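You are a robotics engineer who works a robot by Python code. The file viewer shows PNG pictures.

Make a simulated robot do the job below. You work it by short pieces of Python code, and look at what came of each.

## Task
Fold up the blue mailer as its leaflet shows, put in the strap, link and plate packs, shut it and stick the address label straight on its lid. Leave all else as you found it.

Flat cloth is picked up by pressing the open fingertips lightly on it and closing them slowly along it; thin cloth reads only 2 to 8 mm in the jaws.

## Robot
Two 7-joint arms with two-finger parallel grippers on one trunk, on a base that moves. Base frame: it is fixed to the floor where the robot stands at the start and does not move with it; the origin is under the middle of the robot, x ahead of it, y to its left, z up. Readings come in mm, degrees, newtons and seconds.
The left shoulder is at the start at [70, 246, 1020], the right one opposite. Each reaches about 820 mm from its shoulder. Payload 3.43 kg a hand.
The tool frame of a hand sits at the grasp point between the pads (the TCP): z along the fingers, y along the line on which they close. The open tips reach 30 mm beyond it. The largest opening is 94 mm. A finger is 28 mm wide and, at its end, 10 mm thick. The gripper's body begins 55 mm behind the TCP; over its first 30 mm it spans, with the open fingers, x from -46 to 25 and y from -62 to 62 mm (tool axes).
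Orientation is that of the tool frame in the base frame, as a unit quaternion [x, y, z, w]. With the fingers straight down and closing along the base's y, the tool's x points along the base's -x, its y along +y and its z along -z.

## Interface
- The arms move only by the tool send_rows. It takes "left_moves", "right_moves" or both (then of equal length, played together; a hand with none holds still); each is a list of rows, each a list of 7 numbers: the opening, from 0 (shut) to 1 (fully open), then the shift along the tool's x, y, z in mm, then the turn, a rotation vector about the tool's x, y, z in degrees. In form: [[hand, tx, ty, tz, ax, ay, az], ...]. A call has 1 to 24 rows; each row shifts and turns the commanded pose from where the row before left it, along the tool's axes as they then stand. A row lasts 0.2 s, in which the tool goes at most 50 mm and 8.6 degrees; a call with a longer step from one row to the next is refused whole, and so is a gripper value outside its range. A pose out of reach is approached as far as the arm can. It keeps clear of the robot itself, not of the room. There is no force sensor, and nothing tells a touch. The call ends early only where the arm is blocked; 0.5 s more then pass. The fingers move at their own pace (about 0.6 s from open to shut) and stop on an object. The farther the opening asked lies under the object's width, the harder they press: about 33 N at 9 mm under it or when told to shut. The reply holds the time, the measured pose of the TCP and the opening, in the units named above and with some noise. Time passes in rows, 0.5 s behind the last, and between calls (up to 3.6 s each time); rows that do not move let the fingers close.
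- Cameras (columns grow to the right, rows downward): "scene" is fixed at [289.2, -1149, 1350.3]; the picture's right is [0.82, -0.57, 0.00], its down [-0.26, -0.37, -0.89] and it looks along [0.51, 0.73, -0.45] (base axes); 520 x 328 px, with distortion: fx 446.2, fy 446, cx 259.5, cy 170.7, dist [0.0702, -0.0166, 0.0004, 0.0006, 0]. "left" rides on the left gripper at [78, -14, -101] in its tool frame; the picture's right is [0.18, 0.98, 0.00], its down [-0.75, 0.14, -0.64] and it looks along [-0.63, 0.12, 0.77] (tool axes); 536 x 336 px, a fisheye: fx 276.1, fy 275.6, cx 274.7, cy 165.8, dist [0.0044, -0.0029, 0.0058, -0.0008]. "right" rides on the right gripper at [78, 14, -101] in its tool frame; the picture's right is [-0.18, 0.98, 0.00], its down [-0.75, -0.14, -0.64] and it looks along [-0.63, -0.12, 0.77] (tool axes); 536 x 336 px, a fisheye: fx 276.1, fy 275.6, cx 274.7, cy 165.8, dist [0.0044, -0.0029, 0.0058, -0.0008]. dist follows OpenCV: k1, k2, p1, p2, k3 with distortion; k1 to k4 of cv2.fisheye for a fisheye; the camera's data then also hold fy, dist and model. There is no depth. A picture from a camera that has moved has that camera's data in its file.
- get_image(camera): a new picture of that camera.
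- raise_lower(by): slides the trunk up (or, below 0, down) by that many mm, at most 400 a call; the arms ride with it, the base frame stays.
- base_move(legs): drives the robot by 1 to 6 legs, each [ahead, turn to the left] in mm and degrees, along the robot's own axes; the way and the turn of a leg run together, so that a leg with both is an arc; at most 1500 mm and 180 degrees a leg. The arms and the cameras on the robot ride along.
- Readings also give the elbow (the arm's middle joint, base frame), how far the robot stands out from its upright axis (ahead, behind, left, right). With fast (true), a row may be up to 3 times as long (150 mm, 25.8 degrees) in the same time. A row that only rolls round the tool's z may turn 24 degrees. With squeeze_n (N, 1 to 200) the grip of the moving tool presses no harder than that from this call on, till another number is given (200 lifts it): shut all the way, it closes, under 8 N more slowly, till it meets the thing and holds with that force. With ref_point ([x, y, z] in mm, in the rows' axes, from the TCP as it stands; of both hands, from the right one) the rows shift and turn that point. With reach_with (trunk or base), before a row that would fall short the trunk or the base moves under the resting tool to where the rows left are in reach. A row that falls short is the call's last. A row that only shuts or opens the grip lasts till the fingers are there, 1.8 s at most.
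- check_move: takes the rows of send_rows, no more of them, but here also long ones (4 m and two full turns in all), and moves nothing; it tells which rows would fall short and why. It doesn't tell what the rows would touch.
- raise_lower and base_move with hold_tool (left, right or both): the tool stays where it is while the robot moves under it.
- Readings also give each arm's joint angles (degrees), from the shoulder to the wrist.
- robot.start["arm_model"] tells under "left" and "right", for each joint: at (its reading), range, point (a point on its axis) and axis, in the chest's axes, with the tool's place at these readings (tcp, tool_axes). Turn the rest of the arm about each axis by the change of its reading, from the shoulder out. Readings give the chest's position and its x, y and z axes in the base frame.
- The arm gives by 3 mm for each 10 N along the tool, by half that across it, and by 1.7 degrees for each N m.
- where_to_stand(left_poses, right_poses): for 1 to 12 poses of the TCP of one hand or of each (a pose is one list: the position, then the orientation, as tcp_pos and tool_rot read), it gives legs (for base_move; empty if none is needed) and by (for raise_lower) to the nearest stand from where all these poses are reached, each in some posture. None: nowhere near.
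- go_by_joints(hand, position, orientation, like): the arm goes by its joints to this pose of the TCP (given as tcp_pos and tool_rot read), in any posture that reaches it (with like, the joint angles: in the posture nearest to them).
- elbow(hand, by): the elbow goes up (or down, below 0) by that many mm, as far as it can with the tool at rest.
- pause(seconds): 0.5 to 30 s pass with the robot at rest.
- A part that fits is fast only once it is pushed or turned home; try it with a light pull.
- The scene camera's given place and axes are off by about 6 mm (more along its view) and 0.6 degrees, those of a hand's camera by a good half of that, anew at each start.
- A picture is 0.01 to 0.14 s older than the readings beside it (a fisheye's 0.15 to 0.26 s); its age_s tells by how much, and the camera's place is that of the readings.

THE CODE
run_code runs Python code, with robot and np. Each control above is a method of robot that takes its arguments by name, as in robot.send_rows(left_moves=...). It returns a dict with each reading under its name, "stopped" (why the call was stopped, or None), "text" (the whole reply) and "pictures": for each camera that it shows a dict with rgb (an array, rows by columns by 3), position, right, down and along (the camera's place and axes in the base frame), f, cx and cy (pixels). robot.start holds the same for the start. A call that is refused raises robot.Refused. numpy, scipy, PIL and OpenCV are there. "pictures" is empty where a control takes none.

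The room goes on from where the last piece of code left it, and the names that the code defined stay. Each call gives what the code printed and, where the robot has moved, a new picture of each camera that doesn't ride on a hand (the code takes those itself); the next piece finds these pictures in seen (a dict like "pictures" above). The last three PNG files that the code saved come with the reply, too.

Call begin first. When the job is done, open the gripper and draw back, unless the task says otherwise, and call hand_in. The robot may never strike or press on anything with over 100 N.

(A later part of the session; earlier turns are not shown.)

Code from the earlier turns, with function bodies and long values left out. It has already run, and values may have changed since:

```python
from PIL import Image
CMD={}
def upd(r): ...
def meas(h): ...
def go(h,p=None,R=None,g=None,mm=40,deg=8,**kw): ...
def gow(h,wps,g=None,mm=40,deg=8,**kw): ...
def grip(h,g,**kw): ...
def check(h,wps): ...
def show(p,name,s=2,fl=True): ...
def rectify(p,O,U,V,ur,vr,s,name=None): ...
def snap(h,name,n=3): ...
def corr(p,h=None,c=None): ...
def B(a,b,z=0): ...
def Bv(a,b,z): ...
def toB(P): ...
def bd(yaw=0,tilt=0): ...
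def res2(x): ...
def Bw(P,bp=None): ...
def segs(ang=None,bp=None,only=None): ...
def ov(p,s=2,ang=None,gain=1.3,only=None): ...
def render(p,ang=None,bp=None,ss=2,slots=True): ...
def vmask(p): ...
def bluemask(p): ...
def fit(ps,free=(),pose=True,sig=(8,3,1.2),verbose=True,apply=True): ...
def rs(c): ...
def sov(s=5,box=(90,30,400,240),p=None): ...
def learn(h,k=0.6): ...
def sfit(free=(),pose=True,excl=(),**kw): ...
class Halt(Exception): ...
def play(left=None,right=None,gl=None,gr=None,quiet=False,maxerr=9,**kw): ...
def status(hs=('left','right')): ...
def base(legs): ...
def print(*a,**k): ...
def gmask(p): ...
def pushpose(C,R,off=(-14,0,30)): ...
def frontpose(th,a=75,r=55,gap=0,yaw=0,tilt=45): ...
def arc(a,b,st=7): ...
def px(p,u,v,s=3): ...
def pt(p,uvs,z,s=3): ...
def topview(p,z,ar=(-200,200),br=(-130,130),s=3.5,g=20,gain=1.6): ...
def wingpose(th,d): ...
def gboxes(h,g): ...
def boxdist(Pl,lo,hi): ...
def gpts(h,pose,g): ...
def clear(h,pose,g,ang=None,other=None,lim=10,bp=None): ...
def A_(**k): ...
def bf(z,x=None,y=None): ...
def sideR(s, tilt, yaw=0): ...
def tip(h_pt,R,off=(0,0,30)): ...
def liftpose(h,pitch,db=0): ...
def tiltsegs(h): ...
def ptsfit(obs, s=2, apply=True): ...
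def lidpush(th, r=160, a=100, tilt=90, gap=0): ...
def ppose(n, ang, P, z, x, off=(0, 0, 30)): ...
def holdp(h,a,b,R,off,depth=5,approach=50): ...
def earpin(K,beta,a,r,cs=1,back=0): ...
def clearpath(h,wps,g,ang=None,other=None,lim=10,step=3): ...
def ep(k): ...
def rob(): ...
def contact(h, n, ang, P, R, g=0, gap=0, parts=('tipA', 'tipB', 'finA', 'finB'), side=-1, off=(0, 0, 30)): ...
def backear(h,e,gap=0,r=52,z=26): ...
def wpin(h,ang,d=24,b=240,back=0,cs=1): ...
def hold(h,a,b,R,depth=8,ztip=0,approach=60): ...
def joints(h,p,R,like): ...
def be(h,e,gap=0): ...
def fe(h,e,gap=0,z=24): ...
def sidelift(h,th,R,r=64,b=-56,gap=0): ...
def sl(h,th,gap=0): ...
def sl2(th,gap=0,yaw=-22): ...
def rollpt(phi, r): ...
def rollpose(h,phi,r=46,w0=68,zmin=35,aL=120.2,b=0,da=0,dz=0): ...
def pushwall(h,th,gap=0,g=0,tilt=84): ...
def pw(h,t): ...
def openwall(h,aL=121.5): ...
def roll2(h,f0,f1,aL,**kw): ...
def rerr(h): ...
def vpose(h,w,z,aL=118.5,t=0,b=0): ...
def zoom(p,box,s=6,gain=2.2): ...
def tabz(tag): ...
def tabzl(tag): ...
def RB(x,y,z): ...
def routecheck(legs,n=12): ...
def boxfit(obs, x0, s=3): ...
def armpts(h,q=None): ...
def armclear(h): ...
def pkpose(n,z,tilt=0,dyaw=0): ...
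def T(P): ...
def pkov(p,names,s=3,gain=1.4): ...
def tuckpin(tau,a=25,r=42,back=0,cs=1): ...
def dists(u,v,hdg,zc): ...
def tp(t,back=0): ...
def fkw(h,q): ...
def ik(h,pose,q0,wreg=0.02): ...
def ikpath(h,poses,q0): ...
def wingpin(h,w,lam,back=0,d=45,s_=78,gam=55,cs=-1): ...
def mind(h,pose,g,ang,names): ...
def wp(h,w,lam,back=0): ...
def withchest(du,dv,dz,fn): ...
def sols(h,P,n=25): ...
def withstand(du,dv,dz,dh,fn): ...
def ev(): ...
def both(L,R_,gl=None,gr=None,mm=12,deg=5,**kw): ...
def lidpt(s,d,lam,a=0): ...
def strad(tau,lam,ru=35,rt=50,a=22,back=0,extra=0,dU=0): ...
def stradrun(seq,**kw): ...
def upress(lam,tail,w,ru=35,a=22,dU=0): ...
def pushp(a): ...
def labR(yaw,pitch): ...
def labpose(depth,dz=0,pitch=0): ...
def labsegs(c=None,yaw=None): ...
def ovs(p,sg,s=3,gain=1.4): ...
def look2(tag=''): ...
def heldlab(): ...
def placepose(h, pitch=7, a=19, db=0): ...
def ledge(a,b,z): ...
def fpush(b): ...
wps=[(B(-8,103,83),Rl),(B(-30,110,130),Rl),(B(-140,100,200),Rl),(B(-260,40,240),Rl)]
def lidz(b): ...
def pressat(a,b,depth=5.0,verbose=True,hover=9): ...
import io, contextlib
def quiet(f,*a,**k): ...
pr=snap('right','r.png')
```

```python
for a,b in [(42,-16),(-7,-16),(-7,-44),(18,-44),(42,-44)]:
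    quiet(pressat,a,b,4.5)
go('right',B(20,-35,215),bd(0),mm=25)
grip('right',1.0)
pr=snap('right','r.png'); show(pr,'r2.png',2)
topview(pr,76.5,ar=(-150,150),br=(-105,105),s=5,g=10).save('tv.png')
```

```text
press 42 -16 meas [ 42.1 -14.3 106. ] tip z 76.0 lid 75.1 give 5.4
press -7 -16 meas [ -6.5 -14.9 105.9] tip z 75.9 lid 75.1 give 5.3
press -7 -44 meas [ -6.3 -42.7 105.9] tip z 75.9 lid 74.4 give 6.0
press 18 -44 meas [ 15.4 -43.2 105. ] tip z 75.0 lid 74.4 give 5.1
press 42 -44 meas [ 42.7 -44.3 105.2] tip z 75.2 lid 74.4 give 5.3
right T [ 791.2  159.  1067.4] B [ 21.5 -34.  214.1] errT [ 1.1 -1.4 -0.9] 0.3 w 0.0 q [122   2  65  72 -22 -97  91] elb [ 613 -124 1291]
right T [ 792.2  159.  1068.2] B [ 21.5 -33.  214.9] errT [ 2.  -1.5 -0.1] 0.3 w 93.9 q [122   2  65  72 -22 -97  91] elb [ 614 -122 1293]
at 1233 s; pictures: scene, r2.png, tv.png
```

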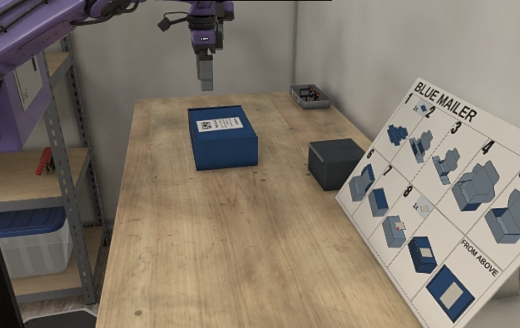

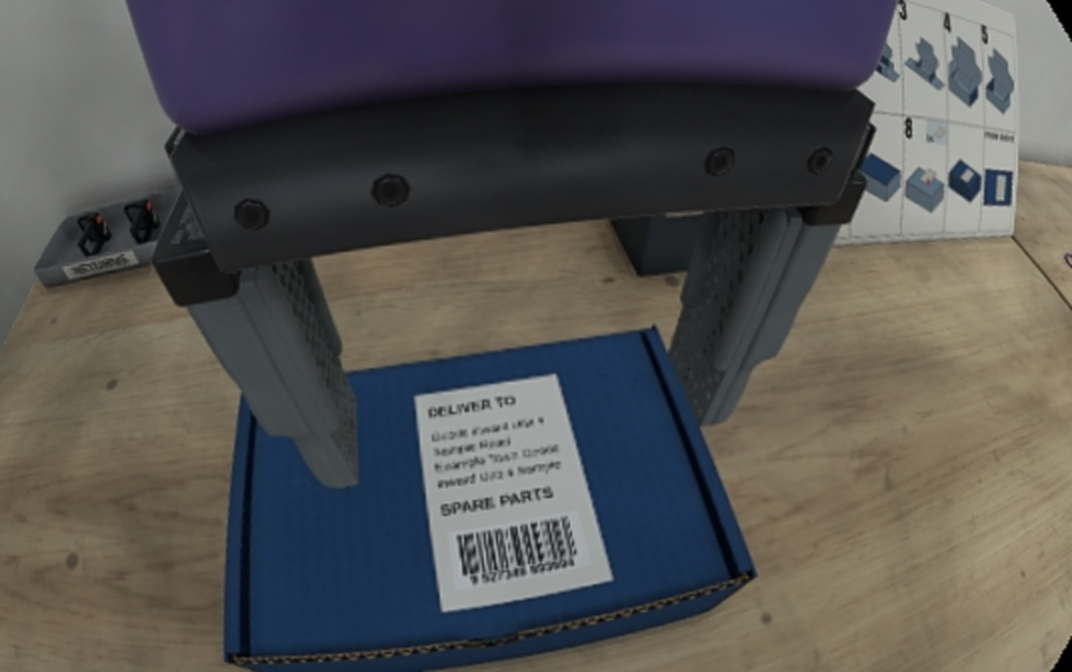

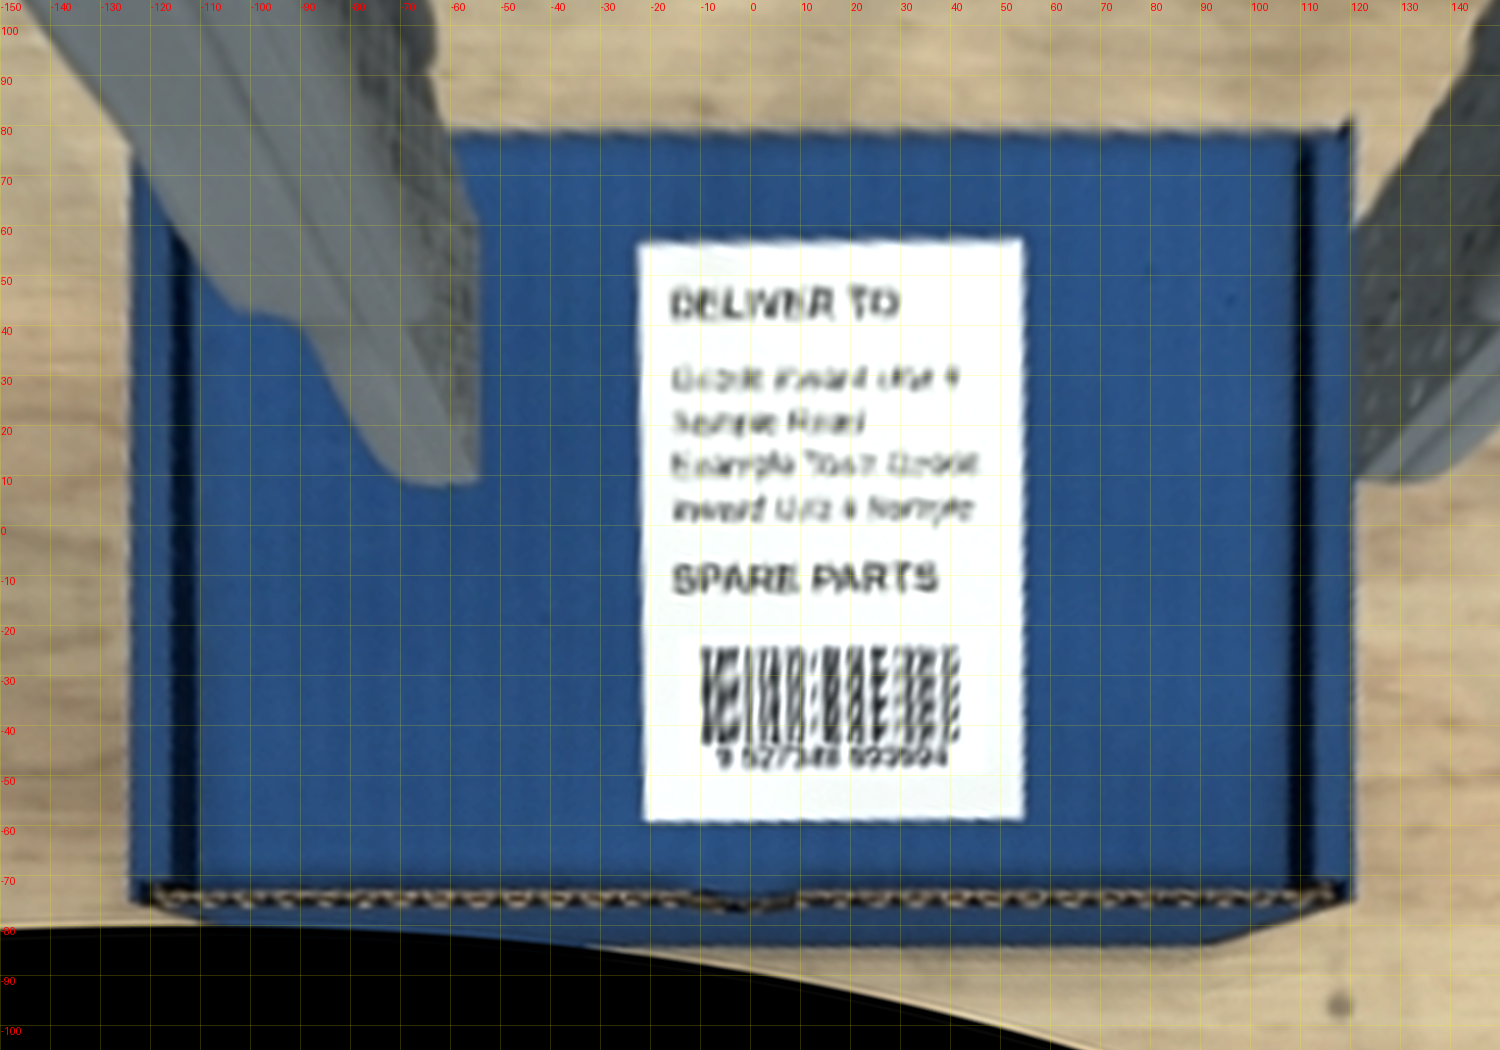

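```python
def edges(p,z=76.5):
    s=5; ar=(-150,150); br=(-105,105)
    a=np.array(rectify(corr(p),B(0,0,z),Bv(1,0,0),Bv(0,1,0),ar,br,s)).astype(float)
    g=a.mean(2); thr=(np.median(g[500:560,700:720].max(0))+np.median(g[500:560,1100:1200]))/2
    res={}
    wh=(a.min(2)>0.55*np.percentile(a.min(2)[260:800,680:1000],80))
    def cross(prof,i0,i1):
        seg=prof[i0:i1]; lo,hi=np.median(seg[:5]),np.median(seg[-5:]); t=(lo+hi)/2
        k=np.where((seg[:-1]-t)*(seg[1:]-t)<=0)[0][0]
        return i0+k+(t-seg[k])/(seg[k+1]-seg[k])
    r=a[...,0]
    for b in (50,-20,-54):
        row=int((br[1]-b)*s); prof=r[row-8:row+8].mean(0)
        L=cross(prof,int((-30-ar[0])*s),int((-16.5-ar[0])*s))/s+ar[0]; Rr=cross(prof,int((49-ar[0])*s),int((66-ar[0])*s))/s+ar[0]
        gb=a[row-8:row+8,:,2].mean(0)
        i0=int((100-ar[0])*s); i1=int((117-ar[0])*s); gr=(i0+np.argmin(gb[i0:i1]))/s+ar[0]
        res[b]=(round(L,1),round(Rr,1),round(gr,1),round(gr-Rr,1))
    return res
print('before',edges(pr))
grip('right',0.0)
z=lidz(0)+30
go('right',B(15,0,z+9),bd(0),mm=25); learn('right',0.5); go('right',B(15,0,z+9),bd(0),mm=5)
go('right',B(15,0,z-2.0),bd(0),mm=3.5,maxerr=13)
go('right',B(22,0,z-2.0),bd(0),mm=1.5,maxerr=13)
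go('right',B(22,0,z+9),bd(0),mm=5,maxerr=13)
go('right',B(20,-35,215),bd(0),mm=25)
grip('right',1.0)
pr2=snap('right','r.png'); print('after',edges(pr2))
topview(pr2,76.5,ar=(-150,150),br=(-105,105),s=5,g=10).save('tv.png')
```

```text
before {50: (np.float64(-22.3), np.float64(54.5), np.float64(110.6), np.float64(56.1)), -20: (np.float64(-21.7), np.float64(54.5), np.float64(109.8), np.float64(55.3)), -54: (np.float64(-21.3), np.float64(54.6), np.float64(109.2), np.float64(54.6))}
right T [ 791.9  158.6 1067.8] B [ 21.8 -33.3 214.5] errT [ 1.8 -1.8 -0.5] 0.4 w 0.0 q [122   2  65  72 -22 -97  91] elb [ 614 -122 1293]
right T [825.3 165.5 967.5] B [ 15.5   0.2 114.2] errT [ 0.2 -0.5 -0.3] 0.4 w 0.0 q [110  -3  60  64 -32 -88  84] elb [ 636 -102 1237]
right T [824.8 164.2 967.7] B [ 16.8  -0.3 114.4] errT [-0.2 -1.8 -0.1] 0.4 w 0.0 q [110  -2  61  65 -32 -88  84] elb [ 635 -106 1233]
right T [824.9 164.6 960.4] B [ 16.4  -0.2 107.1] errT [-0.2 -1.4  3.6] 0.4 w 0.0 q [109  -2  60  64 -33 -87  84] elb [ 638 -103 1229]
right T [824.3 162.5 960.1] B [ 18.5  -0.8 106.8] errT [-0.9  3.5  3.3] 0.7 w 0.0 q [110  -2  60  66 -33 -86  83] elb [ 637 -107 1233]
right T [826.1 160.  967.6] B [ 21.    0.9 114.3] errT [ 0.9  1.  -0.2] 0.4 w 0.0 q [111  -1  60  66 -32 -87  84] elb [ 636 -105 1236]
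right T [ 789.5  160.3 1069.4] B [ 20.1 -35.7 216.1] errT [-0.7 -0.1  1.1] 0.4 w 0.0 q [122   2  66  73 -23 -97  91] elb [ 612 -123 1293]
right T [ 791.2  161.  1069.5] B [ 19.4 -34.  216.2] errT [1.  0.6 1.2] 0.4 w 94.1 q [122   2  66  72 -23 -97  91] elb [ 614 -122 1291]
after {50: (np.float64(-18.5), np.float64(58.1), np.float64(114.0), np.float64(55.9)), -20: (np.float64(-18.0), np.float64(57.9), np.float64(113.2), np.float64(55.3)), -54: (np.float64(-17.9), np.float64(57.9), np.float64(113.0), np.float64(55.1))}
at 1243 s; pictures: scene, tv.png
```

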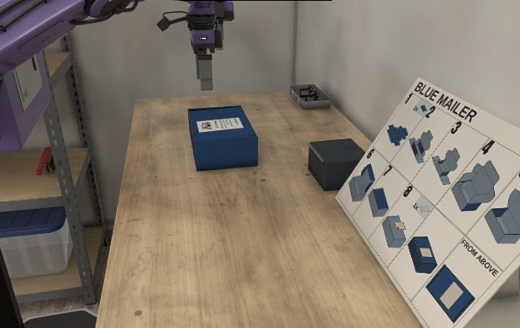

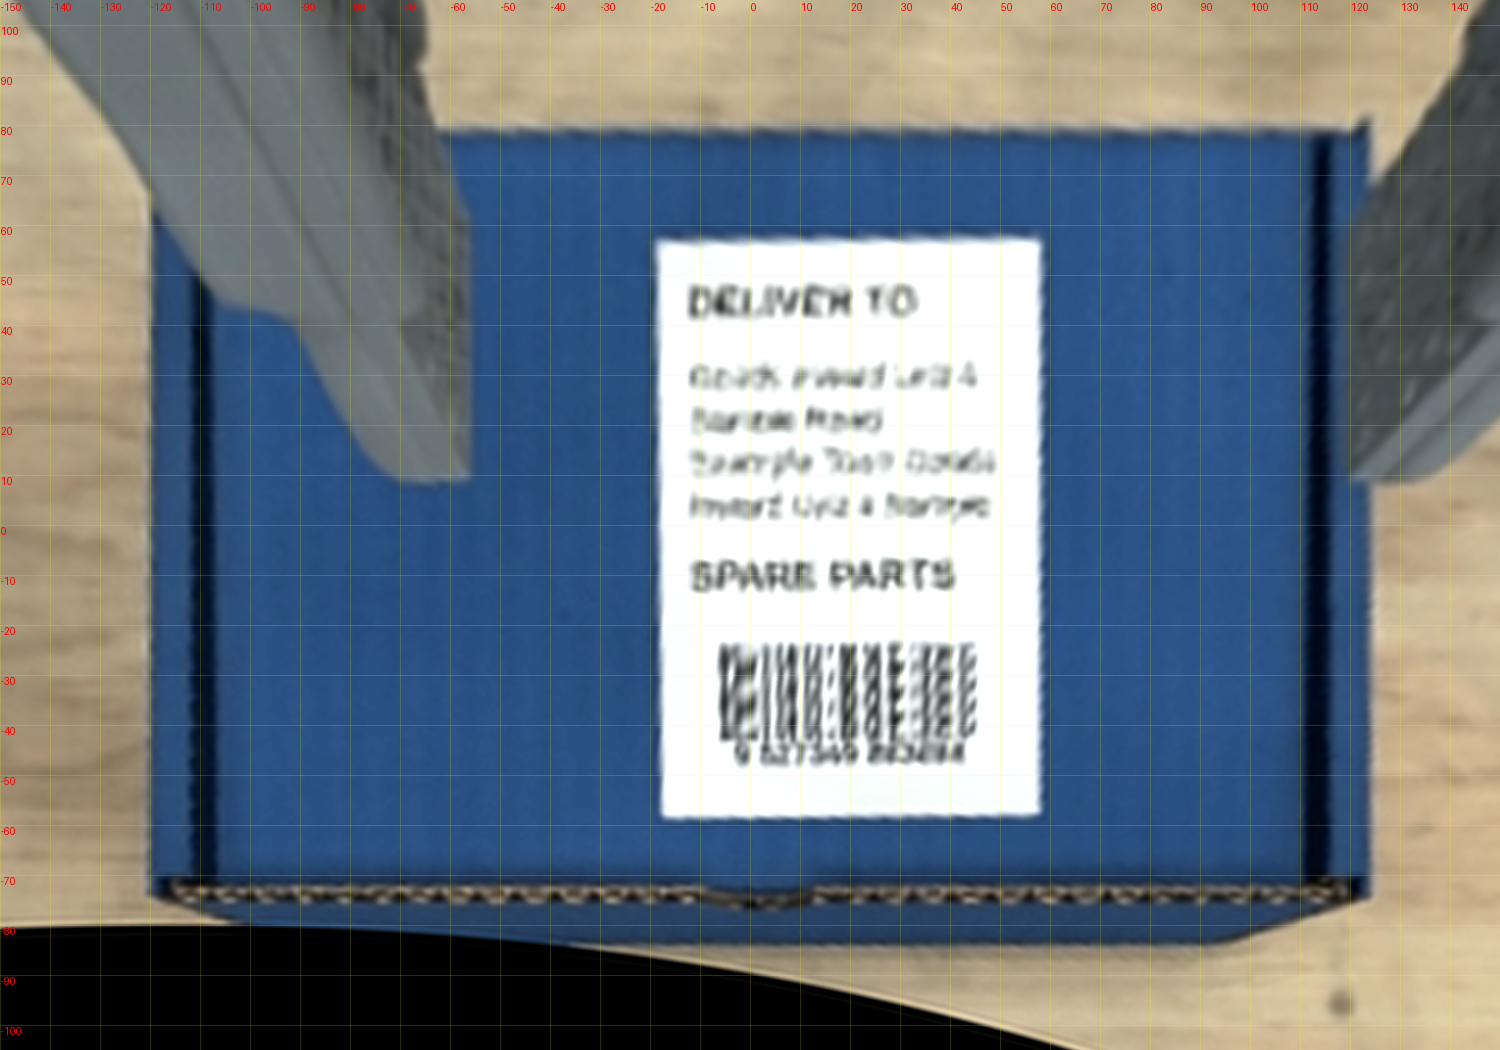

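```python
wr=[(B(60,-130,250),bd(0,15)),(B(110,-220,260),bd(0,30))]
print(check('right',wr)['text'][:300])
gow('right',wr,mm=30,deg=6)
grip('left',1.0)
pl,Rl=CMD['left']
wl=[(B(-290,-60,270),Rl)]
print(check('left',wl)['text'][:300])
status()
upd(robot.pause(seconds=5))
pr=snap('right','r.png'); show(pr,'r2.png',2)
pL=snap('left','l.png'); show(pL,'l2.png',2)
s0=robot.start['pictures']['scene']['rgb']; s1=robot.get_image(camera='scene')['pictures']['scene']['rgb']
im=Image.fromarray(np.vstack([s0,s1])); im.resize((im.width*2,im.height*2),Image.LANCZOS).save('cmp.png')
```

```text
every row is in reach
right T [ 608.    63.4 1110.9] B [ 114.  -218.7  257.6] errT [ 1.4 -4.  -2.4] 0.5 w 94.1 q [155  27  71 137 -46 -80 124] elb [ 489 -254 1392]
left T [ 859.6  442.1 1093.5] B [-260.5   39.   240.2] errT [-1.   0.5  0.2] 0.3 w 94.1 q [ 113   49   75   68  -26 -115  -34] elb [ 532  549 1223]
every row is in reach
left T [ 859.6  442.1 1093.5] B [-260.5   39.   240.2] errT [-1.   0.5  0.2] 0.3 w 94.1 q [ 113   49   75   68  -26 -115  -34] elb [ 532  549 1223]
right T [ 608.2   63.9 1110.9] B [ 113.5 -218.6  257.6] errT [ 1.5 -3.5 -2.4] 0.4 w 94.1 q [155  27  71 137 -46 -80 124] elb [ 491 -256 1392]
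at 1252 s; pictures: scene, r2.png, l2.png, cmp.png
```

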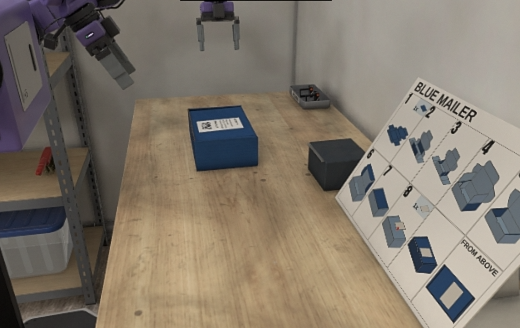

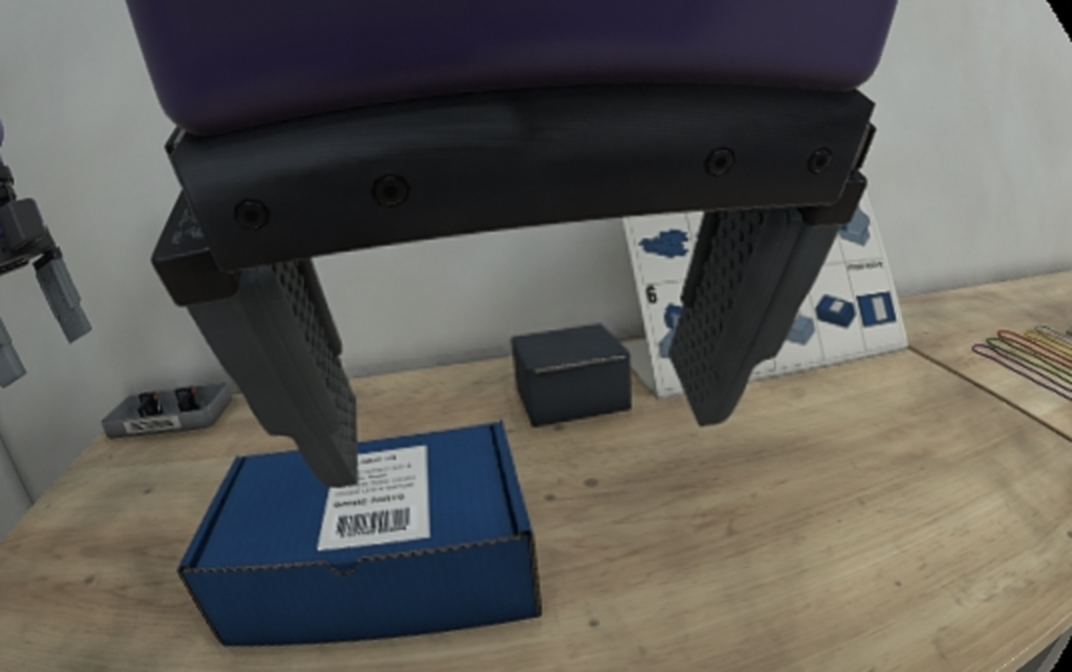

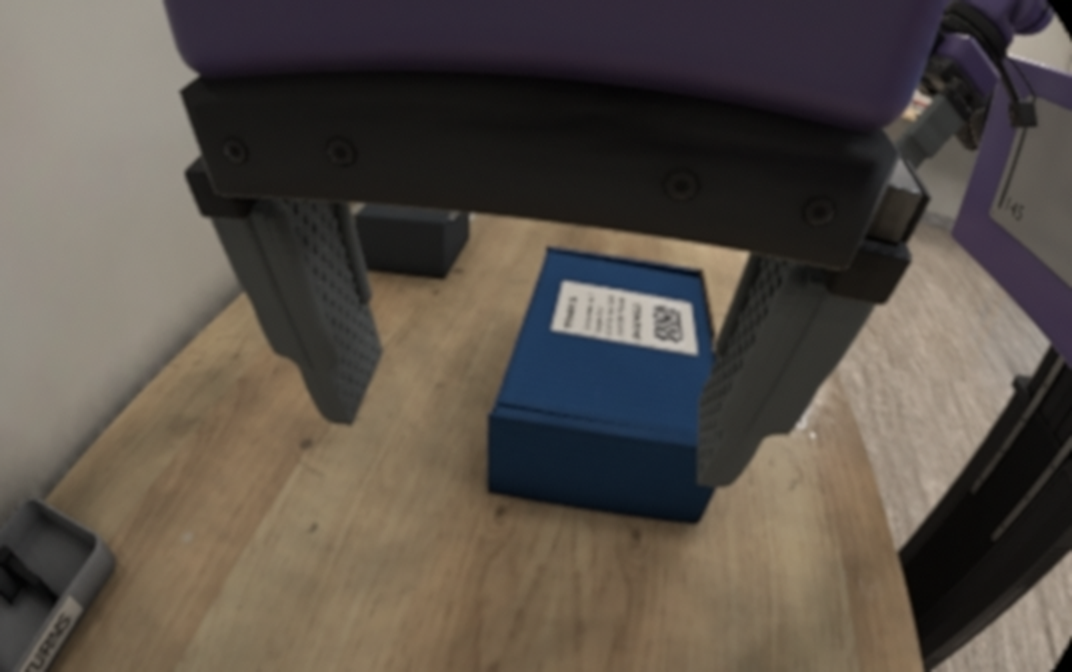

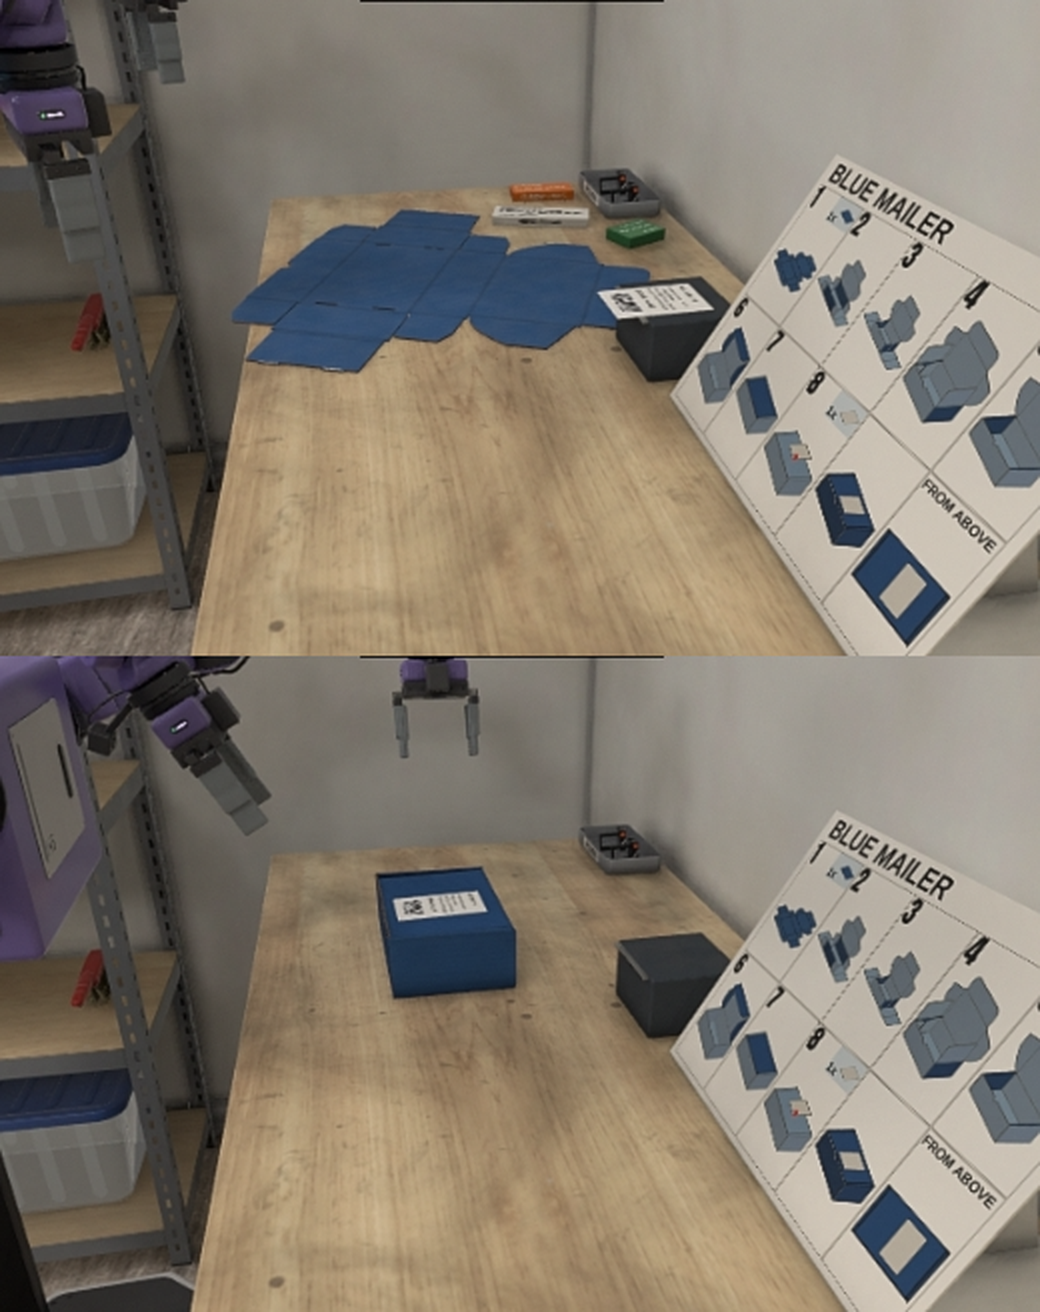

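Request:
hand_in()

```text
Handed in.
```

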